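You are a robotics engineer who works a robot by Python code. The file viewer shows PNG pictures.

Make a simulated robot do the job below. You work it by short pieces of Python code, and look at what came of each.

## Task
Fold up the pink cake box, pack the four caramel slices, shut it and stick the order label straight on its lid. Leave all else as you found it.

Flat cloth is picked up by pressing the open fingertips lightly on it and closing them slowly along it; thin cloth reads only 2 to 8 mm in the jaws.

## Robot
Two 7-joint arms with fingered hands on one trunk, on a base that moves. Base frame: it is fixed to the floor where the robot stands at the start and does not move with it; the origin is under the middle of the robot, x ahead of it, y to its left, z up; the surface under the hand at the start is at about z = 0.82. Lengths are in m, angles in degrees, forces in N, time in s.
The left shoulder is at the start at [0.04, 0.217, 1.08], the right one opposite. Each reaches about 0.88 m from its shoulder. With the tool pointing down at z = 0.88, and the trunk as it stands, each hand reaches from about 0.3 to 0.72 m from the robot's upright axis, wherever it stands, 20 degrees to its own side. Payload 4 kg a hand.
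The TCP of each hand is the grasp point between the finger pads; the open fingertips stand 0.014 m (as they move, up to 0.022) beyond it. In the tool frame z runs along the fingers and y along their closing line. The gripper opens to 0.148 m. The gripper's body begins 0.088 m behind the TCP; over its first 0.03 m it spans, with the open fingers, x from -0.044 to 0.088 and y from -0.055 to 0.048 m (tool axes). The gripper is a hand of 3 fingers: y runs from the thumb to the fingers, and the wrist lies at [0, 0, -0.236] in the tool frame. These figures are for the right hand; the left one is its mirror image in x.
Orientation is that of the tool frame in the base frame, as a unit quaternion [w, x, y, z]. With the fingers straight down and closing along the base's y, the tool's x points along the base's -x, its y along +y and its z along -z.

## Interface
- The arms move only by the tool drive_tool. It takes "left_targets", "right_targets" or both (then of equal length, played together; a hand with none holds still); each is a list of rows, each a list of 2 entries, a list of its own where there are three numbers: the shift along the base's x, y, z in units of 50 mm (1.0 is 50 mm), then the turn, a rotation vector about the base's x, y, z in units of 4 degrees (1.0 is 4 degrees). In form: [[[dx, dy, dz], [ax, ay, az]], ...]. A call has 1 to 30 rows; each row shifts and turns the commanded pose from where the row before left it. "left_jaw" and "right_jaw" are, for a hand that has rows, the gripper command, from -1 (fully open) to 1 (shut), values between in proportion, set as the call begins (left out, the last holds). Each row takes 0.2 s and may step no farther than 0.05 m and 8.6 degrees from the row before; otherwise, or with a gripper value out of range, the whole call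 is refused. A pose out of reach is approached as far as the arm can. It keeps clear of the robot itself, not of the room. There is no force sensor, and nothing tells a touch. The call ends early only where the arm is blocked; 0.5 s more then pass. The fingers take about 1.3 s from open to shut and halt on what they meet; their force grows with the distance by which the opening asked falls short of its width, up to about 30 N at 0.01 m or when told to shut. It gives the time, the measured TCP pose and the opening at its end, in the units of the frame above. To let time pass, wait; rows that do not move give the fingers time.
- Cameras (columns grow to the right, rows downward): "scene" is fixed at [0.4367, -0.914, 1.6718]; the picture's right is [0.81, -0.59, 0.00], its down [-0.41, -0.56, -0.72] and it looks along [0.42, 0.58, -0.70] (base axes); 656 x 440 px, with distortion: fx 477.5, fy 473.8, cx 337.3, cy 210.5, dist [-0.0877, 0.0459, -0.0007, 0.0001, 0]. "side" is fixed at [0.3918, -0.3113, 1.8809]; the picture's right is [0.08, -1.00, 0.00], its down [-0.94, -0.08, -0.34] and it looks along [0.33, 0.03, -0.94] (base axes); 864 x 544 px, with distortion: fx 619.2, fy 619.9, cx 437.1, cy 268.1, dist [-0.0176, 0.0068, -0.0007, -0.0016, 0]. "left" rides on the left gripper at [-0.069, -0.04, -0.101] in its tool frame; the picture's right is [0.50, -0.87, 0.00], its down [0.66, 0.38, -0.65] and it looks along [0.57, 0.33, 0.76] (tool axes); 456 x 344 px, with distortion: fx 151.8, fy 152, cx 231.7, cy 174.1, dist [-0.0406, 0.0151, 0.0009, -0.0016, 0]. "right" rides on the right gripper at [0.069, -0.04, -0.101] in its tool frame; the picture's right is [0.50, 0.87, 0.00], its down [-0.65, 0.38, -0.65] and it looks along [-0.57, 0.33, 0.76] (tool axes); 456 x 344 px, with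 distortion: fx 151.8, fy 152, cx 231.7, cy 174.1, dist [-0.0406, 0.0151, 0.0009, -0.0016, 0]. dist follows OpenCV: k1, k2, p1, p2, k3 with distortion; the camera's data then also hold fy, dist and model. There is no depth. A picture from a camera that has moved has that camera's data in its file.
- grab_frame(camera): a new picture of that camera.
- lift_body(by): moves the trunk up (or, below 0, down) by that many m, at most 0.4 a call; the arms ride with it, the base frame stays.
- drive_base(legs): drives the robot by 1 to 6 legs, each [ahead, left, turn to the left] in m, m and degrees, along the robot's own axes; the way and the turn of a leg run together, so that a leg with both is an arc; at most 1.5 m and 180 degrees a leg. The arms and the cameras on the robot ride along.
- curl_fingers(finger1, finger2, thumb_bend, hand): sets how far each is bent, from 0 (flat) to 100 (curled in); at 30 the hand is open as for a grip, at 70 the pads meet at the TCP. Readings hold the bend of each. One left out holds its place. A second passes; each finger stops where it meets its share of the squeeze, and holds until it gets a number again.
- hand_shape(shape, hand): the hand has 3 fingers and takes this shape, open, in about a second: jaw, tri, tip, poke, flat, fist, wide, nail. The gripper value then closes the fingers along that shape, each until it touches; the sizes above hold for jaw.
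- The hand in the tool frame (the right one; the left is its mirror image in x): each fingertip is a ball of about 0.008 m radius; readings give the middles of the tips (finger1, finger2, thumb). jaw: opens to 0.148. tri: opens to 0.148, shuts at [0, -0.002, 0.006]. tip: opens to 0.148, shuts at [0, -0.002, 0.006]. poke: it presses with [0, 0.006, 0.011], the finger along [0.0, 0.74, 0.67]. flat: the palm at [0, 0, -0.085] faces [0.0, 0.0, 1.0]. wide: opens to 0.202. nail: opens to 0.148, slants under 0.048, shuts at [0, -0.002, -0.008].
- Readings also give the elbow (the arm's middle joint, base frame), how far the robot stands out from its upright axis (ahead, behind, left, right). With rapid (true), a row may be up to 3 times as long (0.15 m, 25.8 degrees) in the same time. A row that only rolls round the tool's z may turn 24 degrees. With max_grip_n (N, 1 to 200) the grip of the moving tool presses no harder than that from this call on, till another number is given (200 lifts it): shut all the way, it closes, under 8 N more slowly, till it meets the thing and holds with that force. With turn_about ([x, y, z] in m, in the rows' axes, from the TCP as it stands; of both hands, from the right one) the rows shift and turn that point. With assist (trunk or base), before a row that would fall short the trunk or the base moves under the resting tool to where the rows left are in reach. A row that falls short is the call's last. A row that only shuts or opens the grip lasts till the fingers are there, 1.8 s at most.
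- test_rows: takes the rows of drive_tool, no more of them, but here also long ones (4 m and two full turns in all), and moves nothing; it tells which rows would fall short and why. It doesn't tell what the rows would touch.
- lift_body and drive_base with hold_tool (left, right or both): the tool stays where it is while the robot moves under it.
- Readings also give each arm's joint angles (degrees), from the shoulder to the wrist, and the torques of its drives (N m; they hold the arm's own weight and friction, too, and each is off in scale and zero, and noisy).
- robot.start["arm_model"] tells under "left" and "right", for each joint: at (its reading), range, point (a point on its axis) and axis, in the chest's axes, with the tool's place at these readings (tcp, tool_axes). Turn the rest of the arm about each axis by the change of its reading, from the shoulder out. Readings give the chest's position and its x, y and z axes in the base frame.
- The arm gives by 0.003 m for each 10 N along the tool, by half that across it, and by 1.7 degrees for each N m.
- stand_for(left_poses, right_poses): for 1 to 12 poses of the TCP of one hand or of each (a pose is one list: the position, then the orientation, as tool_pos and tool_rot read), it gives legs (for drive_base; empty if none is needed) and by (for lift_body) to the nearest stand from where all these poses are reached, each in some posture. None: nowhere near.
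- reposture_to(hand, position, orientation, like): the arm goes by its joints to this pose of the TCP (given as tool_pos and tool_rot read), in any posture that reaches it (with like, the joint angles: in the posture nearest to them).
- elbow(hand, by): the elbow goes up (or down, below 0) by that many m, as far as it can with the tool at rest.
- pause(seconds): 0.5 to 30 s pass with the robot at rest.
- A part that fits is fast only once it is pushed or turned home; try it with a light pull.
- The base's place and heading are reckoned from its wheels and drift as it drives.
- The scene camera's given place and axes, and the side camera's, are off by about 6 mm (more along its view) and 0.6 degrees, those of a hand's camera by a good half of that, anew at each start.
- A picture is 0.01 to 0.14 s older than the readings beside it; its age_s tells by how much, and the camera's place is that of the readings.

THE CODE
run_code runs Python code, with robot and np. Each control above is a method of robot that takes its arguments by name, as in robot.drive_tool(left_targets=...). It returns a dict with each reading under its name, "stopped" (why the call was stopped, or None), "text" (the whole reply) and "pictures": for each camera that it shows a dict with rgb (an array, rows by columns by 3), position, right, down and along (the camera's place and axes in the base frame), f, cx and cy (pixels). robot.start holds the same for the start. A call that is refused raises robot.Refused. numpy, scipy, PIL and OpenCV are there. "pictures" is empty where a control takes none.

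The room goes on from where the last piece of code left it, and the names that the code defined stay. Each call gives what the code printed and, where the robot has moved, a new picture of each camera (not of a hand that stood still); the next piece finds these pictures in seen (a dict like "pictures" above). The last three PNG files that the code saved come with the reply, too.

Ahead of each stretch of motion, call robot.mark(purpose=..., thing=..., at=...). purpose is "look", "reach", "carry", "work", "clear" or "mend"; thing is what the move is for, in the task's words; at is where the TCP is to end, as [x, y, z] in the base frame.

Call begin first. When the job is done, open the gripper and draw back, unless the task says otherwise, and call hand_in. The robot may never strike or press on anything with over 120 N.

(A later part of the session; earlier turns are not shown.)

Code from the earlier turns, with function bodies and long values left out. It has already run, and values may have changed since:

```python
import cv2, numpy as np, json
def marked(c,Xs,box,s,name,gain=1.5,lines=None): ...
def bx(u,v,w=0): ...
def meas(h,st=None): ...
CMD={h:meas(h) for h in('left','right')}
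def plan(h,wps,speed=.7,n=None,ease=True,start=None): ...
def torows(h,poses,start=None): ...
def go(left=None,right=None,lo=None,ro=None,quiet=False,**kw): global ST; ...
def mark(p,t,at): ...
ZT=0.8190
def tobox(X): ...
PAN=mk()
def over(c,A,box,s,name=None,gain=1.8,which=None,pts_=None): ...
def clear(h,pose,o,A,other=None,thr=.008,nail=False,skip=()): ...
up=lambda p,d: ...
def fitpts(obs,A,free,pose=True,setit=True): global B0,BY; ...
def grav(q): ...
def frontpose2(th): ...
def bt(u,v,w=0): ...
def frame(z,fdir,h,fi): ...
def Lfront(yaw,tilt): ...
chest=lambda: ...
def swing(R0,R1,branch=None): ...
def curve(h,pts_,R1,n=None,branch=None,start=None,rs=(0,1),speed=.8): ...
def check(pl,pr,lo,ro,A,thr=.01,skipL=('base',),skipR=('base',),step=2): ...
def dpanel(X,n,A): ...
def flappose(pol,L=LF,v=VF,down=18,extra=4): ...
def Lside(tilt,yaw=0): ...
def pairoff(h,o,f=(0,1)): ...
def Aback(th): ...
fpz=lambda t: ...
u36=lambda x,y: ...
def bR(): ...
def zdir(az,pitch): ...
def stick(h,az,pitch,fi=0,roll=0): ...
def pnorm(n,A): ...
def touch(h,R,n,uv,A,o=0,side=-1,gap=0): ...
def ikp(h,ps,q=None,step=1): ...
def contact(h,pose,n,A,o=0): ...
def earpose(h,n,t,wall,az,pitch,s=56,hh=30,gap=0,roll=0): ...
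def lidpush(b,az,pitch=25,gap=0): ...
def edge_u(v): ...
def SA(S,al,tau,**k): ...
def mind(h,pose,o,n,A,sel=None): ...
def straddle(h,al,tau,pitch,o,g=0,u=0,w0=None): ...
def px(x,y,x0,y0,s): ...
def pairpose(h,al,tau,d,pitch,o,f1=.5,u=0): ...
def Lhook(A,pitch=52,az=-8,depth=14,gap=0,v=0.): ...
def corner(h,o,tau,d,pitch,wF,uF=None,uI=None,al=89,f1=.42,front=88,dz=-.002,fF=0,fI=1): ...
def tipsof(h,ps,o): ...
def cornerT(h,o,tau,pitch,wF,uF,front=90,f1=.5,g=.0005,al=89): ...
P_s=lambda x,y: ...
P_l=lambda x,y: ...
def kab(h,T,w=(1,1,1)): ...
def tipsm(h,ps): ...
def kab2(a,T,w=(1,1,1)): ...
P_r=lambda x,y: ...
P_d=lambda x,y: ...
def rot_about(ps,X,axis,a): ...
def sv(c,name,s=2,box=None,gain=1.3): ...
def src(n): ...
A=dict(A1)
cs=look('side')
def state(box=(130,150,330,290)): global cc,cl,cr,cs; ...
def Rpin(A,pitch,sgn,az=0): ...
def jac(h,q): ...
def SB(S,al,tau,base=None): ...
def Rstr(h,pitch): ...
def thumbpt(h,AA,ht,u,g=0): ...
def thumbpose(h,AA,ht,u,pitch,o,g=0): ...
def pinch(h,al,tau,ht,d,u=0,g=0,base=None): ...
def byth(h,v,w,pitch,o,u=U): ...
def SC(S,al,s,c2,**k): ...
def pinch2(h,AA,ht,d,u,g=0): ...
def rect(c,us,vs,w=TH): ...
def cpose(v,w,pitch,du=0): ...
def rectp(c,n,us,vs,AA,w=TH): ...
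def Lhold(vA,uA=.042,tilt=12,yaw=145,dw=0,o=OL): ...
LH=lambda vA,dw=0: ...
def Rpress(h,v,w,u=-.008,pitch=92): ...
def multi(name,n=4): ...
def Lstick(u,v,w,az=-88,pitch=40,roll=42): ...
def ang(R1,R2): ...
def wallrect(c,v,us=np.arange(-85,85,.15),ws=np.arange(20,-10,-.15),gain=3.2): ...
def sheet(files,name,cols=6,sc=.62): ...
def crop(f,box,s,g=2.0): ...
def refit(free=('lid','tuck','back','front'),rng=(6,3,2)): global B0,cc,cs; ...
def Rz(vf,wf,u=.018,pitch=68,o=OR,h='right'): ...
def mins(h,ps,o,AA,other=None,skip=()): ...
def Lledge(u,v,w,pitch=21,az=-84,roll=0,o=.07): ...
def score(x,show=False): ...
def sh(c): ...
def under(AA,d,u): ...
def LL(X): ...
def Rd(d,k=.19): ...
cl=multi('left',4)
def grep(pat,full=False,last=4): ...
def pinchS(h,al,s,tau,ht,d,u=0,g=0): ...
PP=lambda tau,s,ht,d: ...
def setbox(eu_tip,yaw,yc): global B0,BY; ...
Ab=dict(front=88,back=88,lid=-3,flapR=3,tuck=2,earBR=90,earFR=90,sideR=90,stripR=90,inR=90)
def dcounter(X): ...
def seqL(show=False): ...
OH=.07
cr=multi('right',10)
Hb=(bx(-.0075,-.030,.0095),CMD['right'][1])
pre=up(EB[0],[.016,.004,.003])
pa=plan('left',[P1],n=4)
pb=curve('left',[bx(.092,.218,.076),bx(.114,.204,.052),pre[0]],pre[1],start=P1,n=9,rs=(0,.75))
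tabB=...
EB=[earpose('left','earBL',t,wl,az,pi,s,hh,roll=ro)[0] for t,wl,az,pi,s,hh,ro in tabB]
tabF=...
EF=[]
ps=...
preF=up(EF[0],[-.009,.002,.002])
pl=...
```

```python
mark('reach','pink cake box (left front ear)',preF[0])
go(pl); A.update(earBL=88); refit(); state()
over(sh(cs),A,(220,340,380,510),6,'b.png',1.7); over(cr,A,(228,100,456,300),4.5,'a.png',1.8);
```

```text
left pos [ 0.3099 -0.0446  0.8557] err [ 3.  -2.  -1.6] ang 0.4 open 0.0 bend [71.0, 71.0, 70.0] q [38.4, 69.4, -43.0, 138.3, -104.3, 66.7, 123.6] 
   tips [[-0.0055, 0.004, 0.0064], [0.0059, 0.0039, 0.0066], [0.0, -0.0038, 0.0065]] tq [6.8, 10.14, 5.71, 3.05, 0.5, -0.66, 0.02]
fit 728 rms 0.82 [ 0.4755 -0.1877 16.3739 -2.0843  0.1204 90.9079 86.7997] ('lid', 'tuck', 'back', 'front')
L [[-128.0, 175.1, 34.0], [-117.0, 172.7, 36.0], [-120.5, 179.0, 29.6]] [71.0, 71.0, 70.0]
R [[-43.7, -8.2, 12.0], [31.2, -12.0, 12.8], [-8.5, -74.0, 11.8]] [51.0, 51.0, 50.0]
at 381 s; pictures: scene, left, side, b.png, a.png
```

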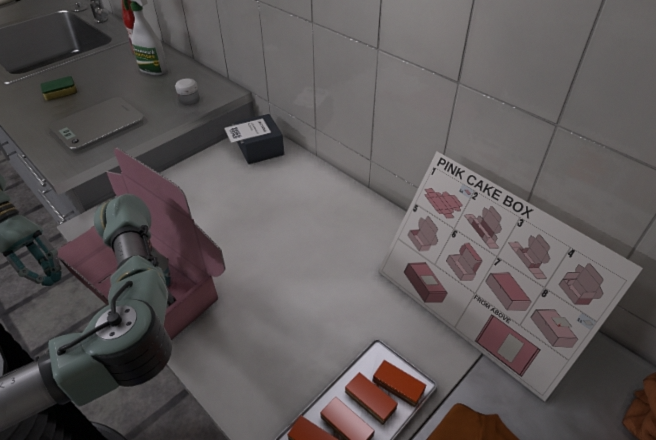

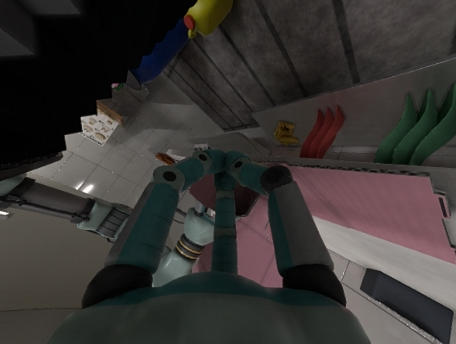

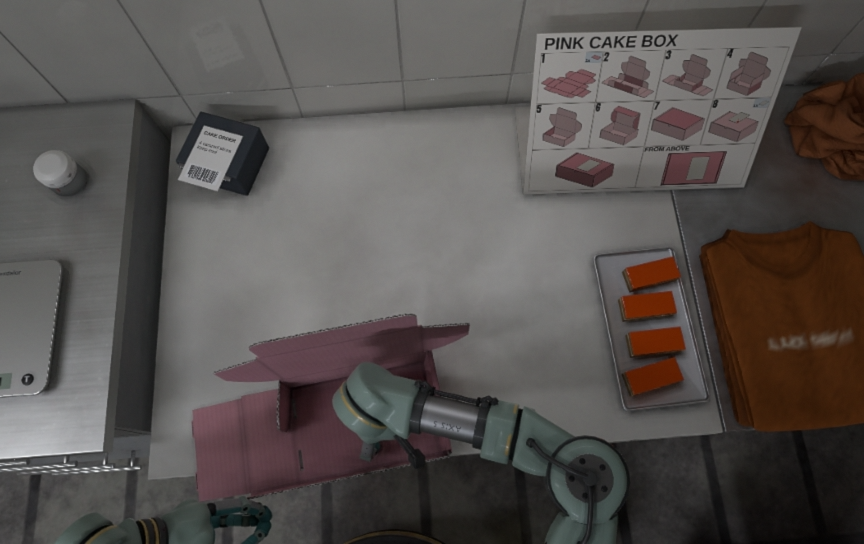

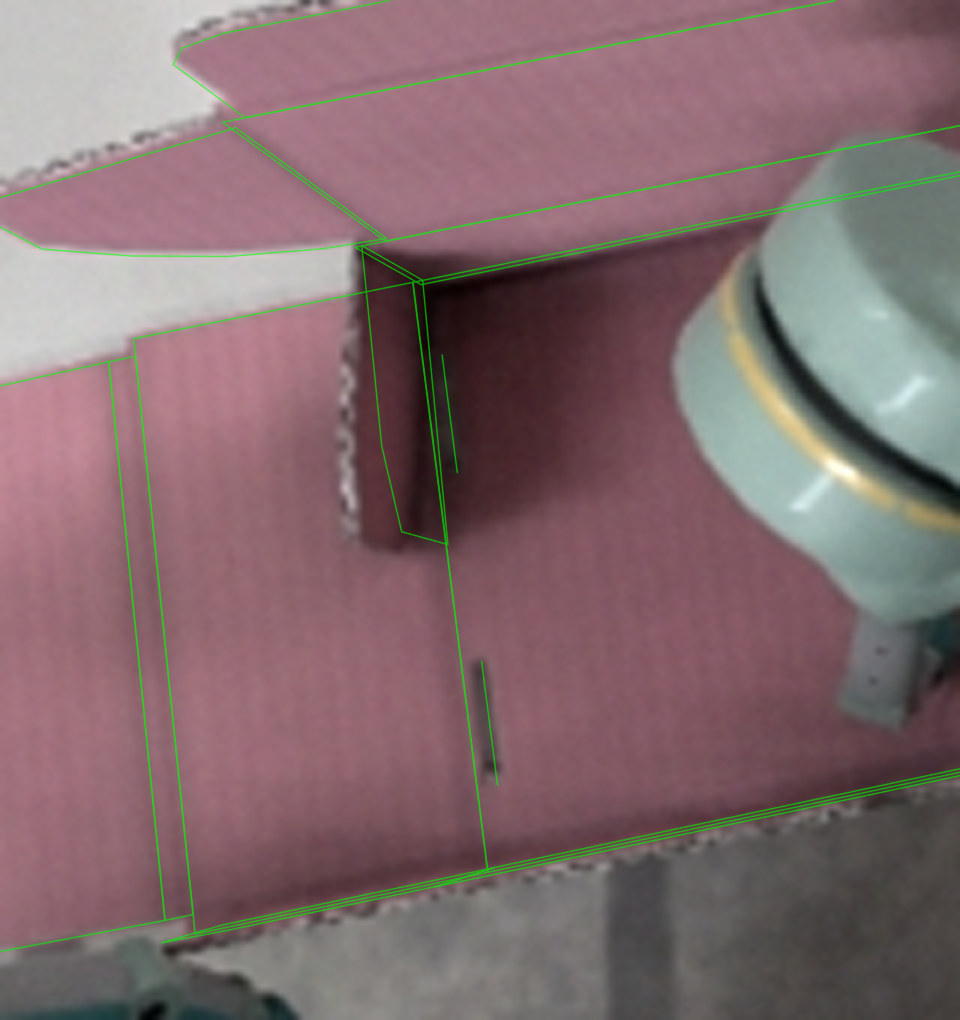

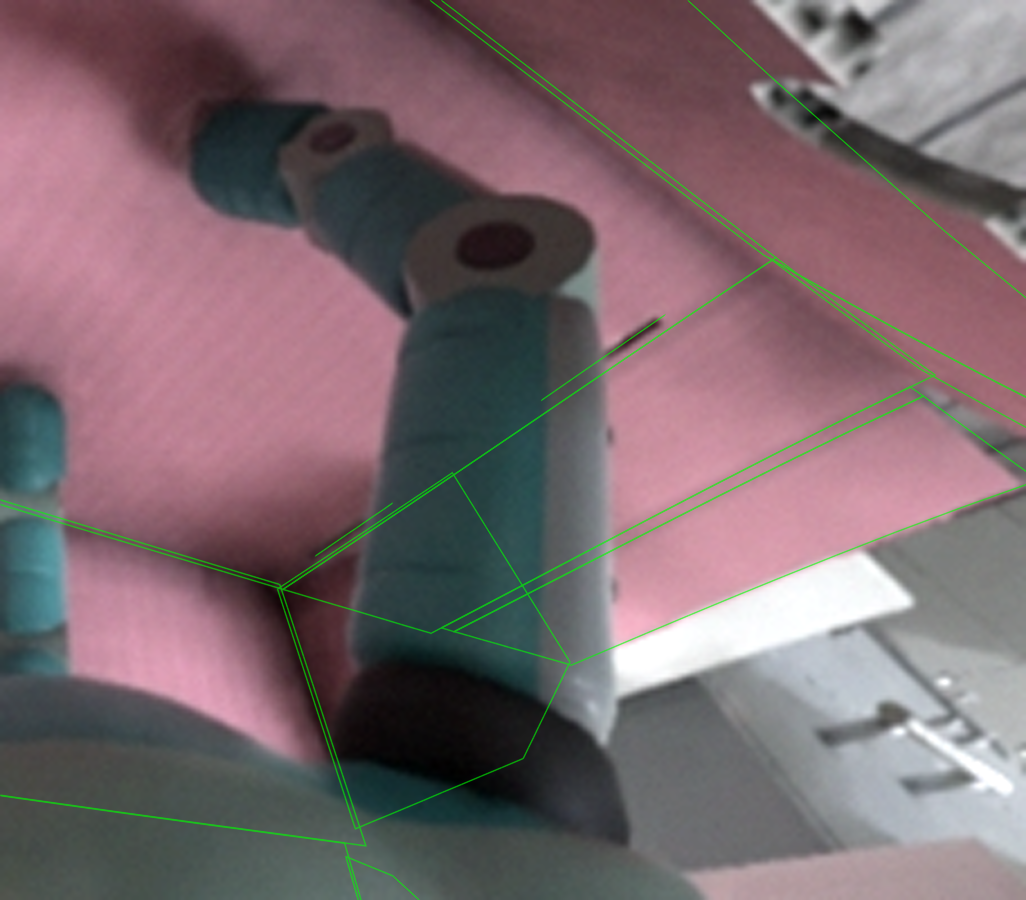

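```python
EF=[up(p_,[0,0,.003]) for p_ in EF]
ps=plan('left',EF,speed=.42); print(len(ps))
mark('work','pink cake box (fold left front ear in)',ps[-1][0])
go(ps); ST=robot.pause(seconds=3); A.update(earFL=152,earBL=85); refit(); state()
over(sh(cs),A,(220,340,380,510),6,'b.png',1.7); over(cr,A,(228,60,456,260),4.5,'a.png',1.8);
```

```text
14
left pos [ 0.4205 -0.1165  0.8468] err [ 2.3 -0.5  0.5] ang 0.5 open 0.0 bend [71.0, 71.0, 70.0] q [62.2, 41.9, -59.9, 106.9, -104.9, 89.8, 84.9] 
   tips [[-0.006, 0.004, 0.0063], [0.0059, 0.0039, 0.0066], [-0.0001, -0.0048, 0.0064]] tq [14.1, 2.8, 6.07, 3.6, 0.82, -0.29, 0.0]
fit 744 rms 1.09 [ 0.4768 -0.188  16.4176 -3.2182  0.2657 90.885  90.8256] ('lid', 'tuck', 'back', 'front')
L [[-45.2, 79.8, 24.0], [-36.7, 72.0, 26.9], [-35.3, 80.0, 20.2]] [70.0, 70.0, 70.0]
R [[-44.7, -7.3, 11.9], [29.5, -10.3, 12.9], [-10.2, -72.3, 11.8]] [51.0, 51.0, 52.0]
at 388 s; pictures: scene, left, side, b.png, a.png
```

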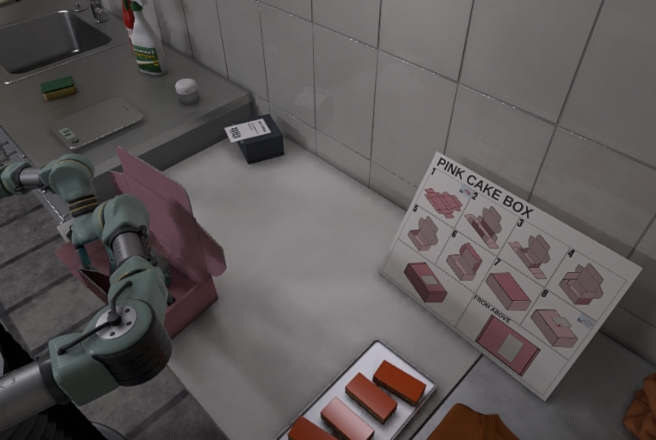

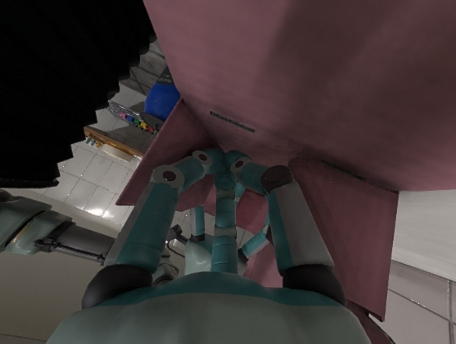

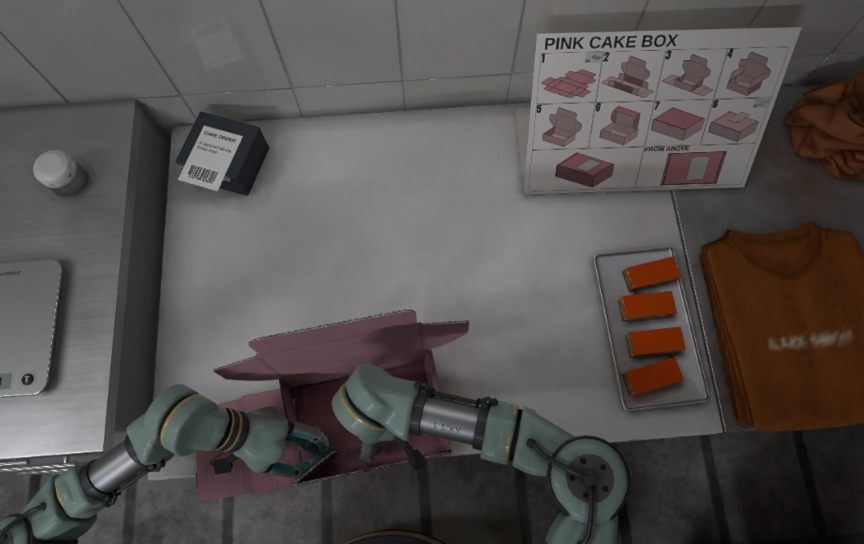

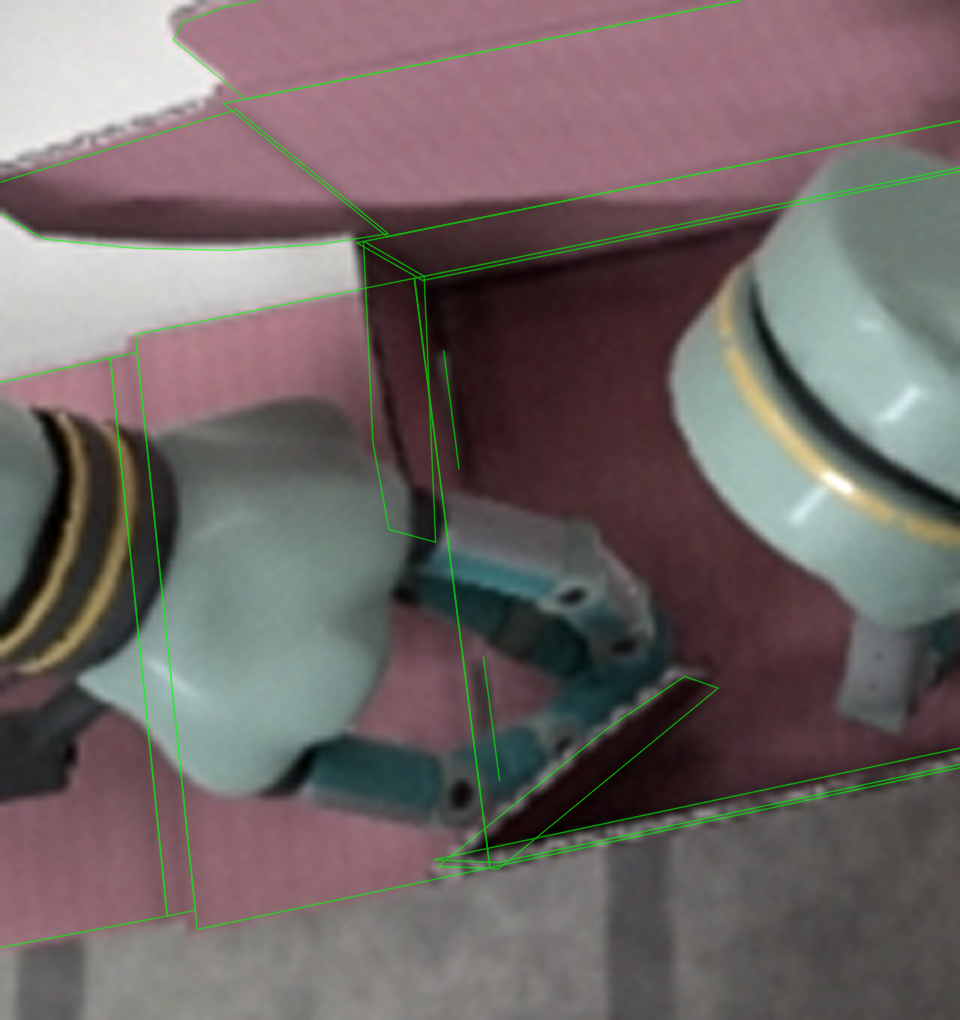

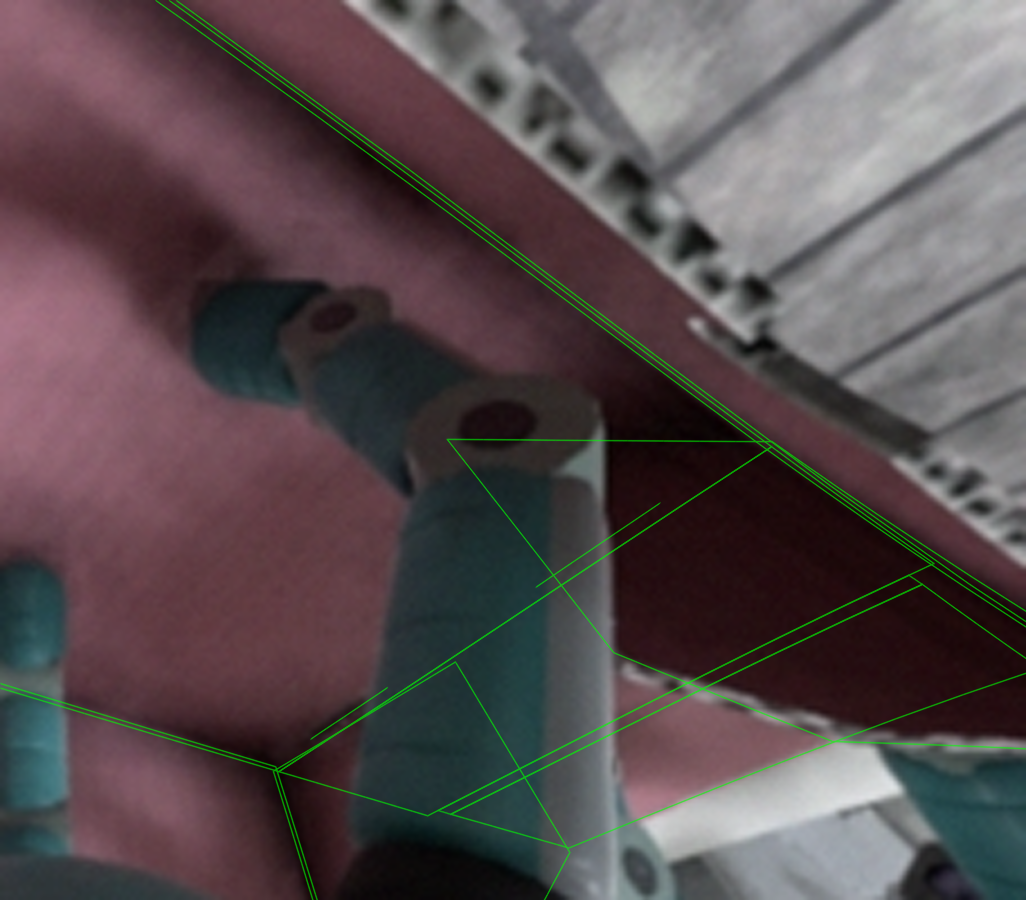

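```python
Ab.update(front=89,back=90,earFL=88)
EB=[earpose('left','earBL',t,wl,az,pi,s,hh,roll=ro)[0] for t,wl,az,pi,s,hh,ro in [(74,90,-88,46,55,30,38),(90,90,-84,47,54,28,38),(110,90,-80,50,54,26,37),(130,90,-76,52,54,25,36),(148,89,-72,54,54,24,35),(160,89,-68,55,54,24,35)]]
preB=up(EB[0],[0,.005,0])
pl=curve('left',[bx(-.022,.112,.031),bx(-.005,.152,.036),preB[0]],preB[1],speed=.62,rs=(.1,1))
for p_ in EB[2:]: print(clear('left',p_,0,dict(Ab,earBL=170),(meas('right'),OH),thr=.008))
mark('reach','pink cake box (left back ear)',preB[0])
go(pl); A.update(earFL=88,earBL=80,front=89); refit(); state()
over(sh(cs),A,(220,340,380,510),6,'b.png',1.7); over(cl,A,(60,30,400,290),3,'a.png',1.8);
```

```text
earFL:f0m -4,f0d 1
earFL:f0p -10,f0m -7
earFL:f0p 1

left pos [ 0.4645 -0.0277  0.855 ] err [ 0.7 -2.6  0.8] ang 0.5 open 0.0 bend [71.0, 71.0, 70.0] q [55.7, 53.6, -51.7, 108.4, -105.8, 78.4, 87.9] 
   tips [[-0.006, 0.004, 0.0063], [0.0039, 0.0047, 0.006], [0.0002, -0.0035, 0.0058]] tq [13.17, 6.02, 6.9, 3.44, 0.41, -1.13, -0.05]
fit 378 rms 1.39 [  0.4825  -0.1879  14.3788   8.7719 -19.1825  86.7113  89.6803] ('lid', 'tuck', 'back', 'front')
L [[12.7, 152.2, 31.1], [20.4, 148.2, 36.0], [22.0, 154.7, 30.0]] [71.0, 71.0, 70.0]
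R [[-44.4, -7.7, 13.0], [29.7, -7.5, 13.3], [-10.6, -73.5, 13.2]] [53.0, 50.0, 51.0]
at 389 s; pictures: scene, left, side, b.png, a.png
```

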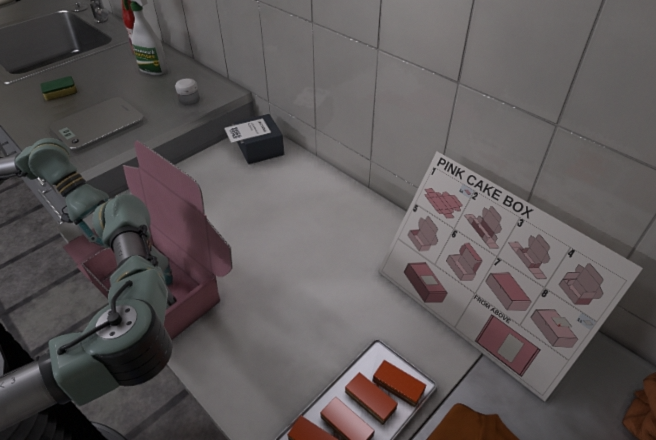

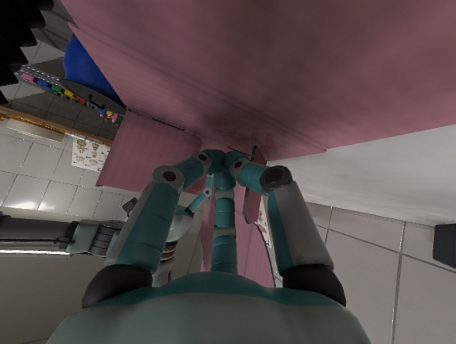

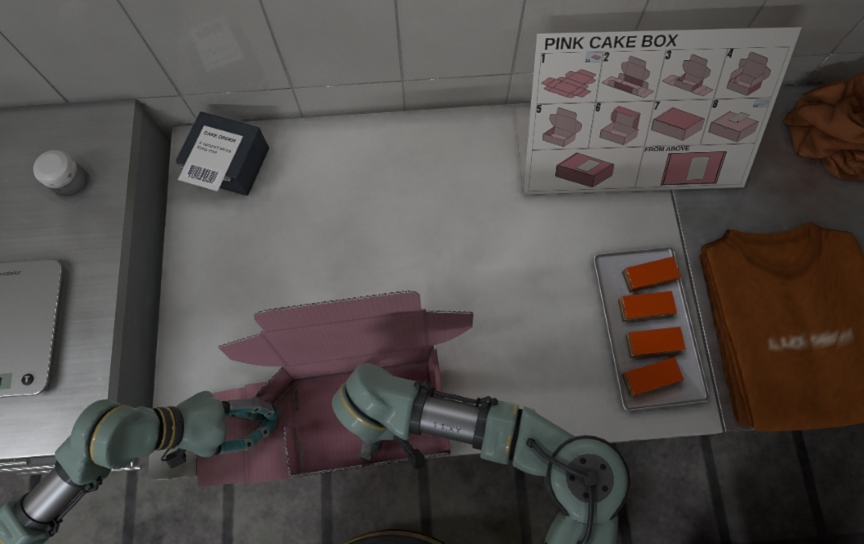

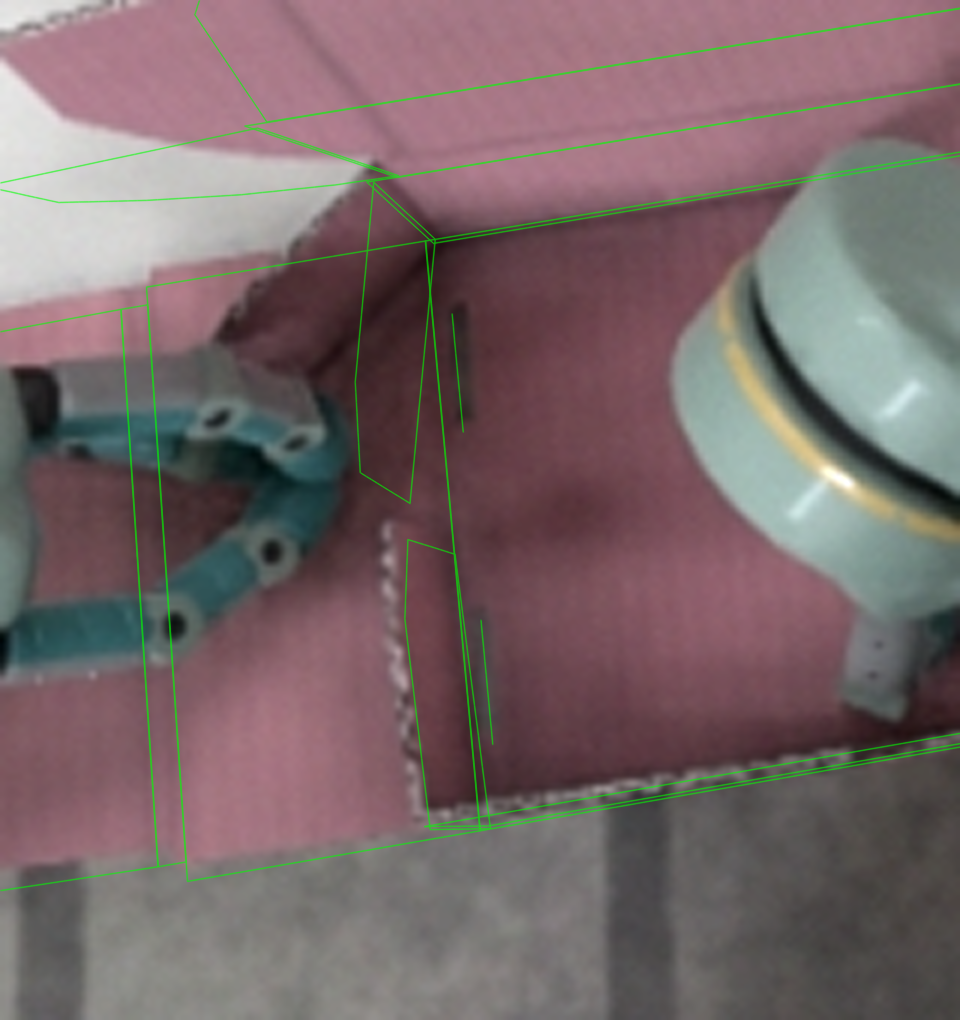

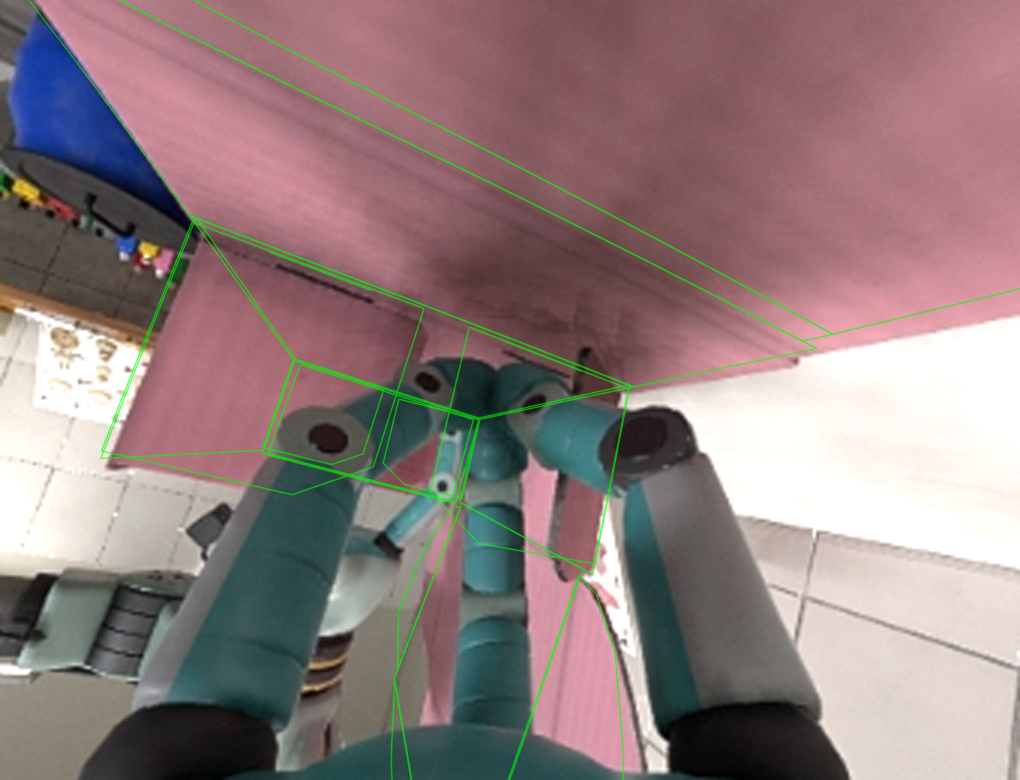

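```python
B0=np.array([.484,-.186,ZT]); BY=13.3; A.update(back=84,lid=-2,tuck=1,front=88,earFL=86,earBL=35)
refit(rng=(8,5,3,2)); state()
fitpts([(cl,'earBL',(82,193),px(585,352,60,30,3)),(cl,'earBL',(137,193),px(558,545,60,30,3))],A,['earBL'],pose=False)
print(clear('left',meas('left'),0,A,None,thr=.008)); print([round(edge_u(v),3) for v in(-.12,0,.12,.283)])
over(sh(cs),A,(220,340,380,510),6,'b.png',1.7); over(cl,A,(60,30,400,290),3,'a.png',1.8); marked(cr,None,(60,0,260,300),3.5,'c.png',2.4);
```

```text
fit 746 rms 1.10 [ 4.83900e-01 -1.89400e-01  1.32308e+01 -3.85410e+00 -8.54000e-02
  8.69772e+01  9.21612e+01] ('lid', 'tuck', 'back', 'front')
L [[8.6, 154.2, 31.1], [16.4, 150.4, 36.0], [17.9, 157.0, 30.0]] [71.0, 71.0, 70.0]
R [[-45.3, -6.8, 13.0], [28.8, -5.1, 13.3], [-10.1, -71.9, 13.2]] [53.0, 50.0, 51.0]
pts [ 0.4859 -0.1859 13.2308] {'earBL': np.float64(402.7)} res [10.3  6.3]
earBL:f1m 8,f2m -3,f2d -3
[-0.087, -0.078, -0.07, -0.059]
at 389 s; pictures: b.png, a.png, c.png
```

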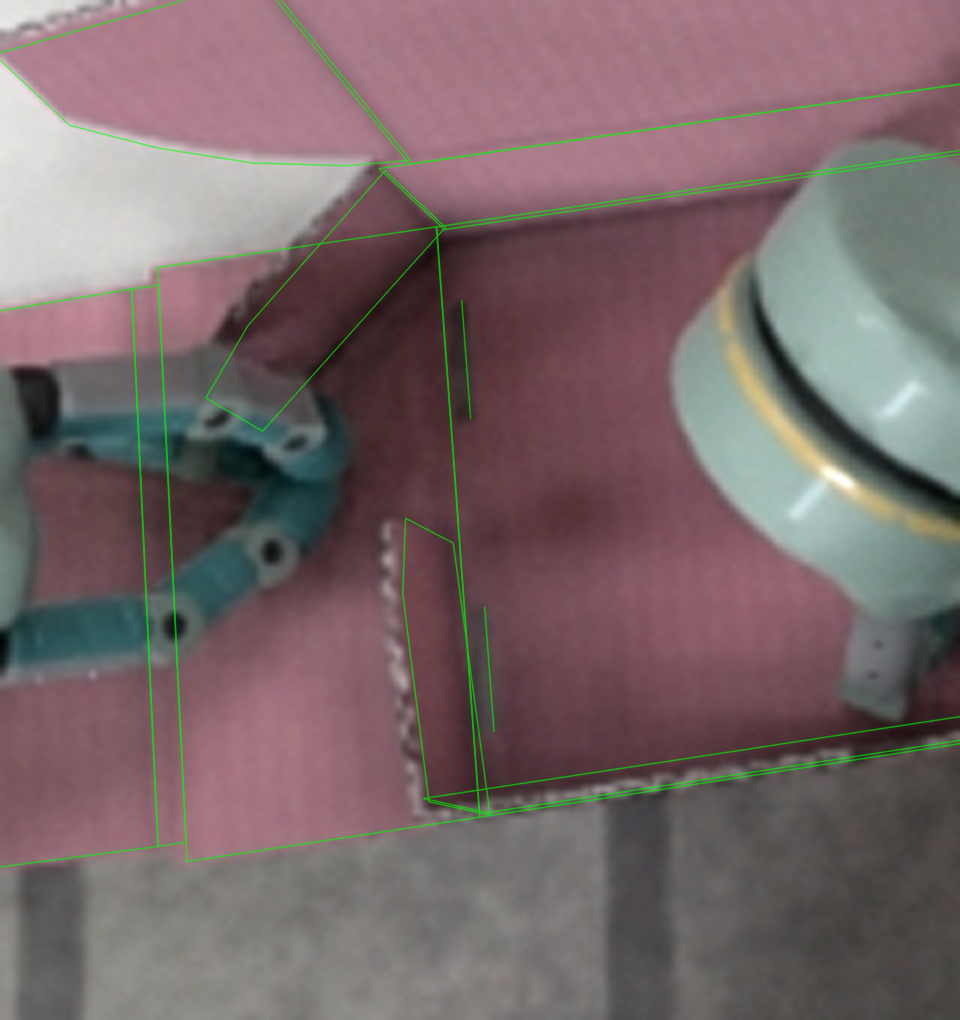

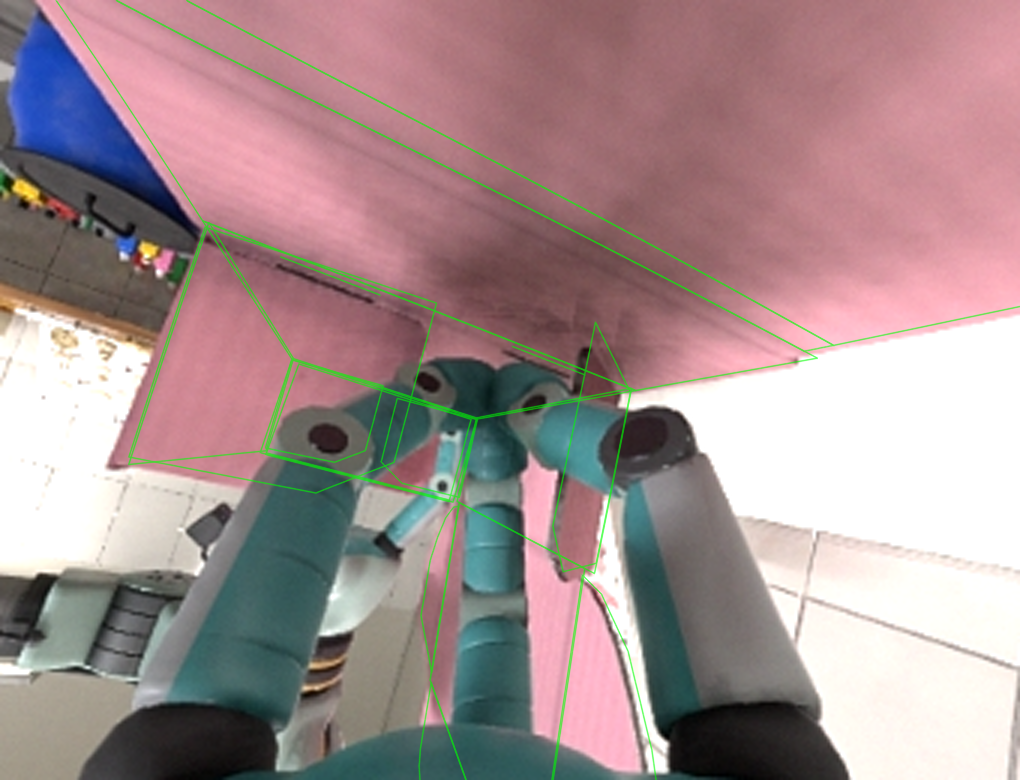

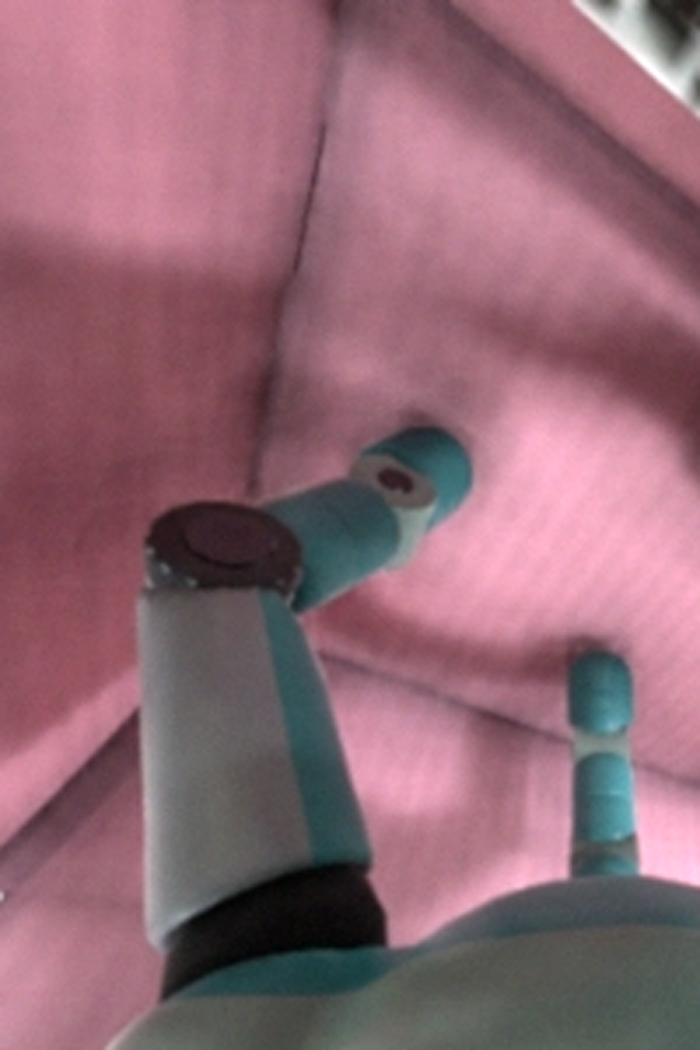

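```python
Ab.update(front=89,back=87,earFL=86,earBL=78)
for t,az,pi,s,hh,ro in [(70,-62,60,52,50,30),(90,-58,60,52,49,30),(110,-54,60,52,48,30),(130,-50,61,52,47,30),(148,-46,62,52,46,30),(160,-44,62,52,46,30)]:
    ps,AA=earpose('left','earBL',t,87,az,pi,s,hh,roll=ro)
    print(t,(tobox(ps[0])*1000).round(),contact('left',ps,'earBL',AA),clear('left',ps,0,AA,(Hb,OH),thr=.016,skip=('earBL',)),ikp('left',[ps,ps])[-1])
```

```text
70 [ 40. 161.  58.] ('f0m', array([141., 194.]))  (array([  68.,   49.,  -59.,  112., -129.,   94.,  127.]), np.float64(0.0))
90 [ 29. 138.  58.] ('f0d', array([136., 191.])) earFL:f0p 15,f0m 6,f0d 11 (array([  68.,   46.,  -60.,  116., -135.,   96.,  136.]), np.float64(0.0))
110 [ 26. 120.  57.] ('f1m', array([152., 158.])) earFL:f0p 12,f0m 10,f0d 14 (array([  69.,   43.,  -61.,  118., -140.,   98.,  143.]), np.float64(0.0))
130 [ 28. 105.  56.] ('f1m', array([151., 161.]))  (array([  70.,   39.,  -63.,  117., -144.,  101.,  148.]), np.float64(0.0))
148 [33. 90. 55.] ('f1m', array([150., 164.]))  (array([  72.,   36.,  -65.,  115., -147.,  104.,  152.]), np.float64(0.0))
160 [40. 81. 54.] ('f1m', array([150., 166.])) back:f1m 15 | lid:f1p 16,f1m 16 (array([  72.,   34.,  -65.,  114., -149.,  105.,  154.]), np.float64(0.0))
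at 389 s; pictures: none, as the robot has not moved
```

```python
R_=stick('left',-62,60,2,30)
pl=curve('left',[bx(.004,.178,.040),bx(.0,.200,.058)],R_,n=8,rs=(.3,1))
T=up(CMD['right'],[-.020,0,0]); pr=[CMD['right']]*3+plan('right',[T],n=5)
mark('mend','pink cake box (free the back ear, restore overhang)',pl[-1][0])
go(pl,pr); B0=B0+bR()@[-.012,0,0]; A.update(earBL=70,front=89); refit(rng=(9,6,3,2)); state(); print([round(edge_u(v),3) for v in(-.12,0,.12,.283)])
over(sh(cs),A,(180,280,520,520),3.2,'b.png',1.5); over(cl,A,(60,30,400,290),3,'a.png',1.8);
```

```text
left pos [0.4415 0.0063 0.8793] err [ 1.4 -2.5  2.3] ang 0.5 open 0.0 bend [71.0, 71.0, 70.0] q [63.7, 57.0, -54.6, 122.7, -126.8, 93.1, 128.8] 
   tips [[-0.006, 0.004, 0.0063], [0.0039, 0.0047, 0.006], [0.0002, -0.0035, 0.0058]] tq [11.32, 5.42, 5.95, 1.99, 0.25, -0.6, -0.11]
right pos [ 0.4626 -0.2217  0.8378] err [ 2.6  0.7 10.3] ang 0.6 open 0.0688 bend [51.0, 52.0, 51.0] q [93.7, 17.8, -96.3, 98.3, -118.8, 101.0, 129.0] 
   tips [[0.0366, 0.0212, 0.0062], [-0.036, 0.02, 0.0056], [0.0001, -0.0421, 0.0058]] tq [7.73, -1.69, -0.13, 1.84, 0.98, 0.54, 0.01]
fit 720 rms 0.96 [ 0.4696 -0.192  15.1307 -4.0075  0.5703 86.9287 92.3438] ('lid', 'tuck', 'back', 'front')
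L [[16.9, 189.5, 55.1], [26.4, 189.0, 58.2], [23.7, 196.4, 53.8]] [71.0, 71.0, 70.0]
R [[-53.7, -8.2, 12.6], [18.9, -9.9, 13.5], [-17.7, -71.7, 12.7]] [51.0, 52.0, 51.0]
[-0.076, -0.064, -0.052, -0.035]
at 392 s; pictures: scene, right, left, side, b.png, a.png
```

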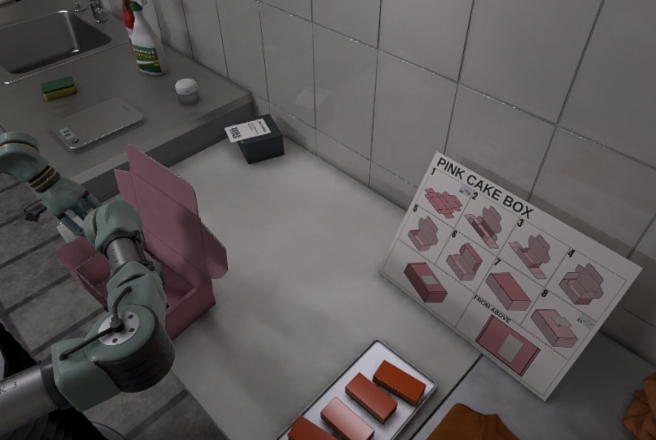

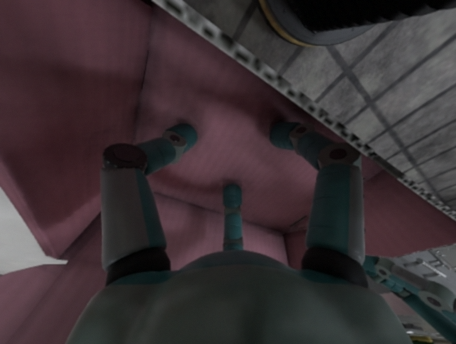

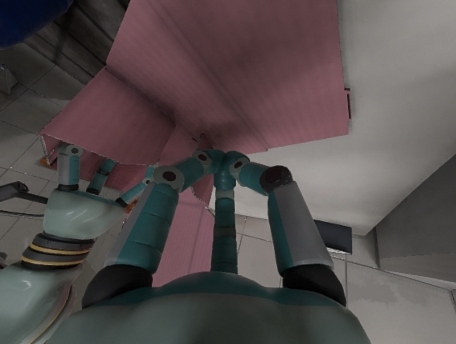

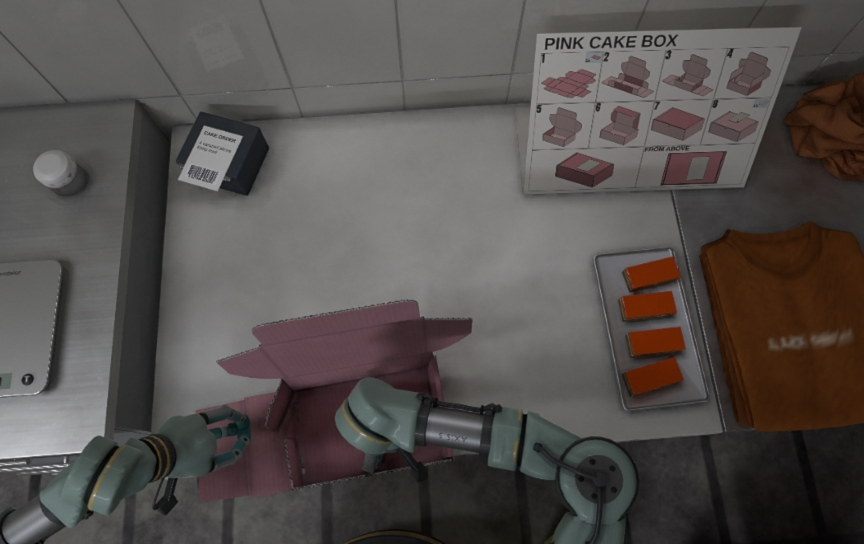

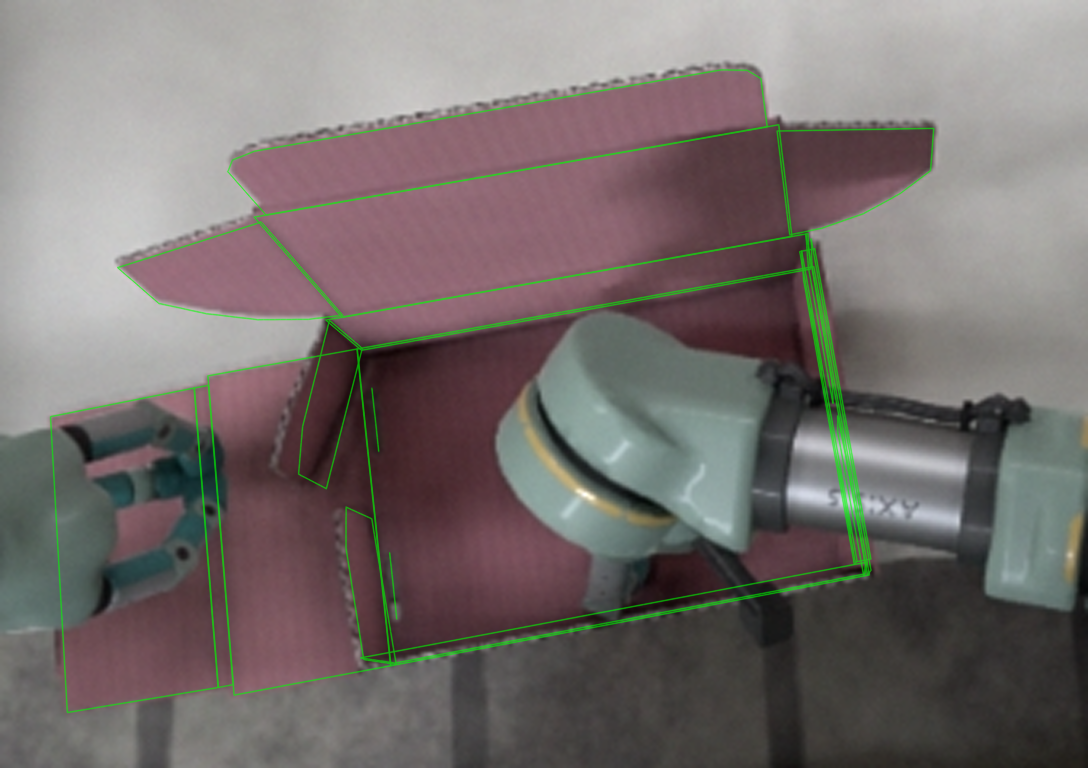

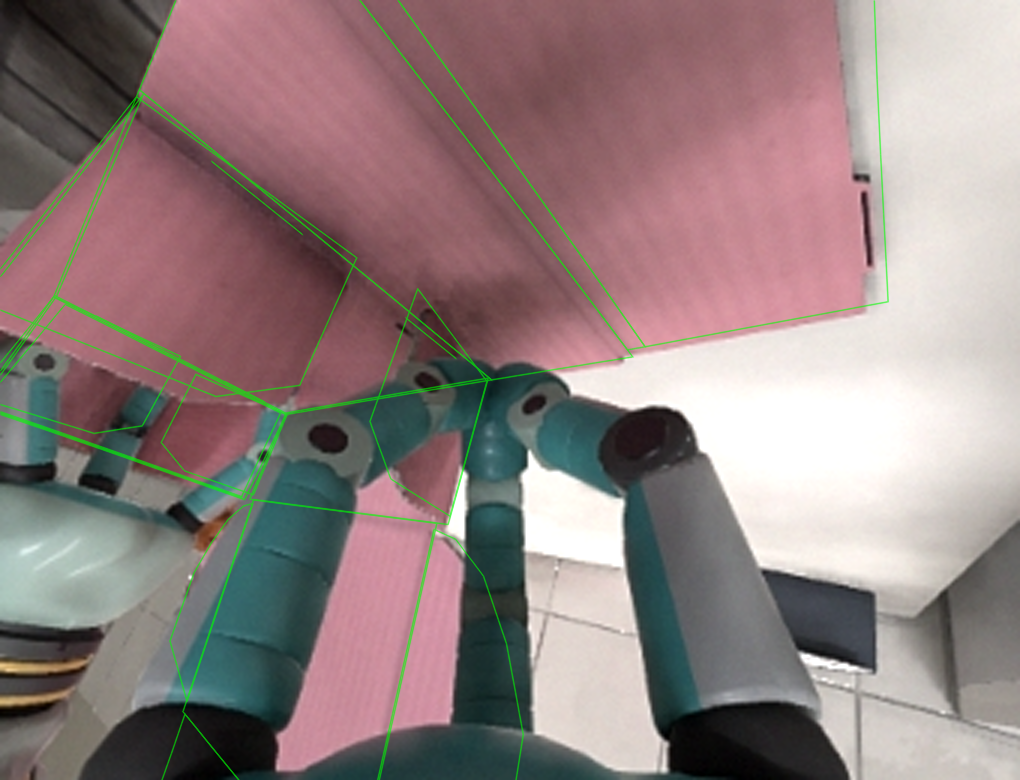

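```python
Ab.update(front=90,back=87,earFL=84)
EB=[earpose('left','earBL',t,wl,az,pi,s,hh,roll=30)[0] for t,wl,az,pi,s,hh in [(52,88,-64,60,52,50),(70,89,-62,60,52,50),(90,88,-58,60,52,49),(110,87,-54,60,52,48),(130,86,-50,61,52,47),(148,86,-46,62,52,46),(163,86,-44,62,52,46)]]
print([(tobox(e[0])*1000).round().tolist() for e in EB]); print(clear('left',EB[-1],0,dict(Ab,earBL=163,back=86),(meas('right'),OH),thr=.015))
ps=plan('left',[up(EB[0],[-.004,.008,0])]+EB[1:],speed=.42); print(len(ps))
mark('work','pink cake box (fold left back ear in)',ps[-1][0])
go(ps); ST=robot.pause(seconds=3); A.update(earBL=160); refit(free=('lid','tuck','back')); state()
over(sh(cs),A,(220,340,380,510),6,'b.png',1.7); over(cl,A,(60,30,400,290),3,'a.png',1.8);
```

```text
[[57.0, 177.0, 57.0], [38.0, 161.0, 57.0], [28.0, 138.0, 57.0], [26.0, 120.0, 57.0], [29.0, 104.0, 57.0], [34.0, 90.0, 55.0], [43.0, 79.0, 55.0]]
back:f1m 13 | lid:f1p 15,f1m 14 | earBL:f1m 0,f1d 3
9
left pos [ 0.4929 -0.1034  0.8741] err [ 0.8 -2.6  0.3] ang 0.6 open 0.0 bend [71.0, 71.0, 70.0] q [71.8, 34.3, -65.1, 118.8, -152.2, 108.9, 158.0] 
   tips [[-0.006, 0.004, 0.0063], [0.0039, 0.0047, 0.006], [0.0002, -0.0035, 0.0058]] tq [14.79, 2.88, 6.32, 2.03, -0.09, -0.72, -0.08]
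fit 767 rms 1.04 [ 4.69500e-01 -1.92400e-01  1.50544e+01 -3.05490e+00  6.12000e-02
  8.63106e+01] ('lid', 'tuck', 'back')
L [[40.7, 69.8, 49.7], [49.8, 72.5, 52.7], [44.6, 78.7, 48.6]] [71.0, 71.0, 70.0]
R [[-54.4, -7.9, 12.3], [21.3, -8.4, 12.7], [-17.1, -74.0, 11.8]] [51.0, 51.0, 51.0]
at 398 s; pictures: scene, left, side, b.png, a.png
```

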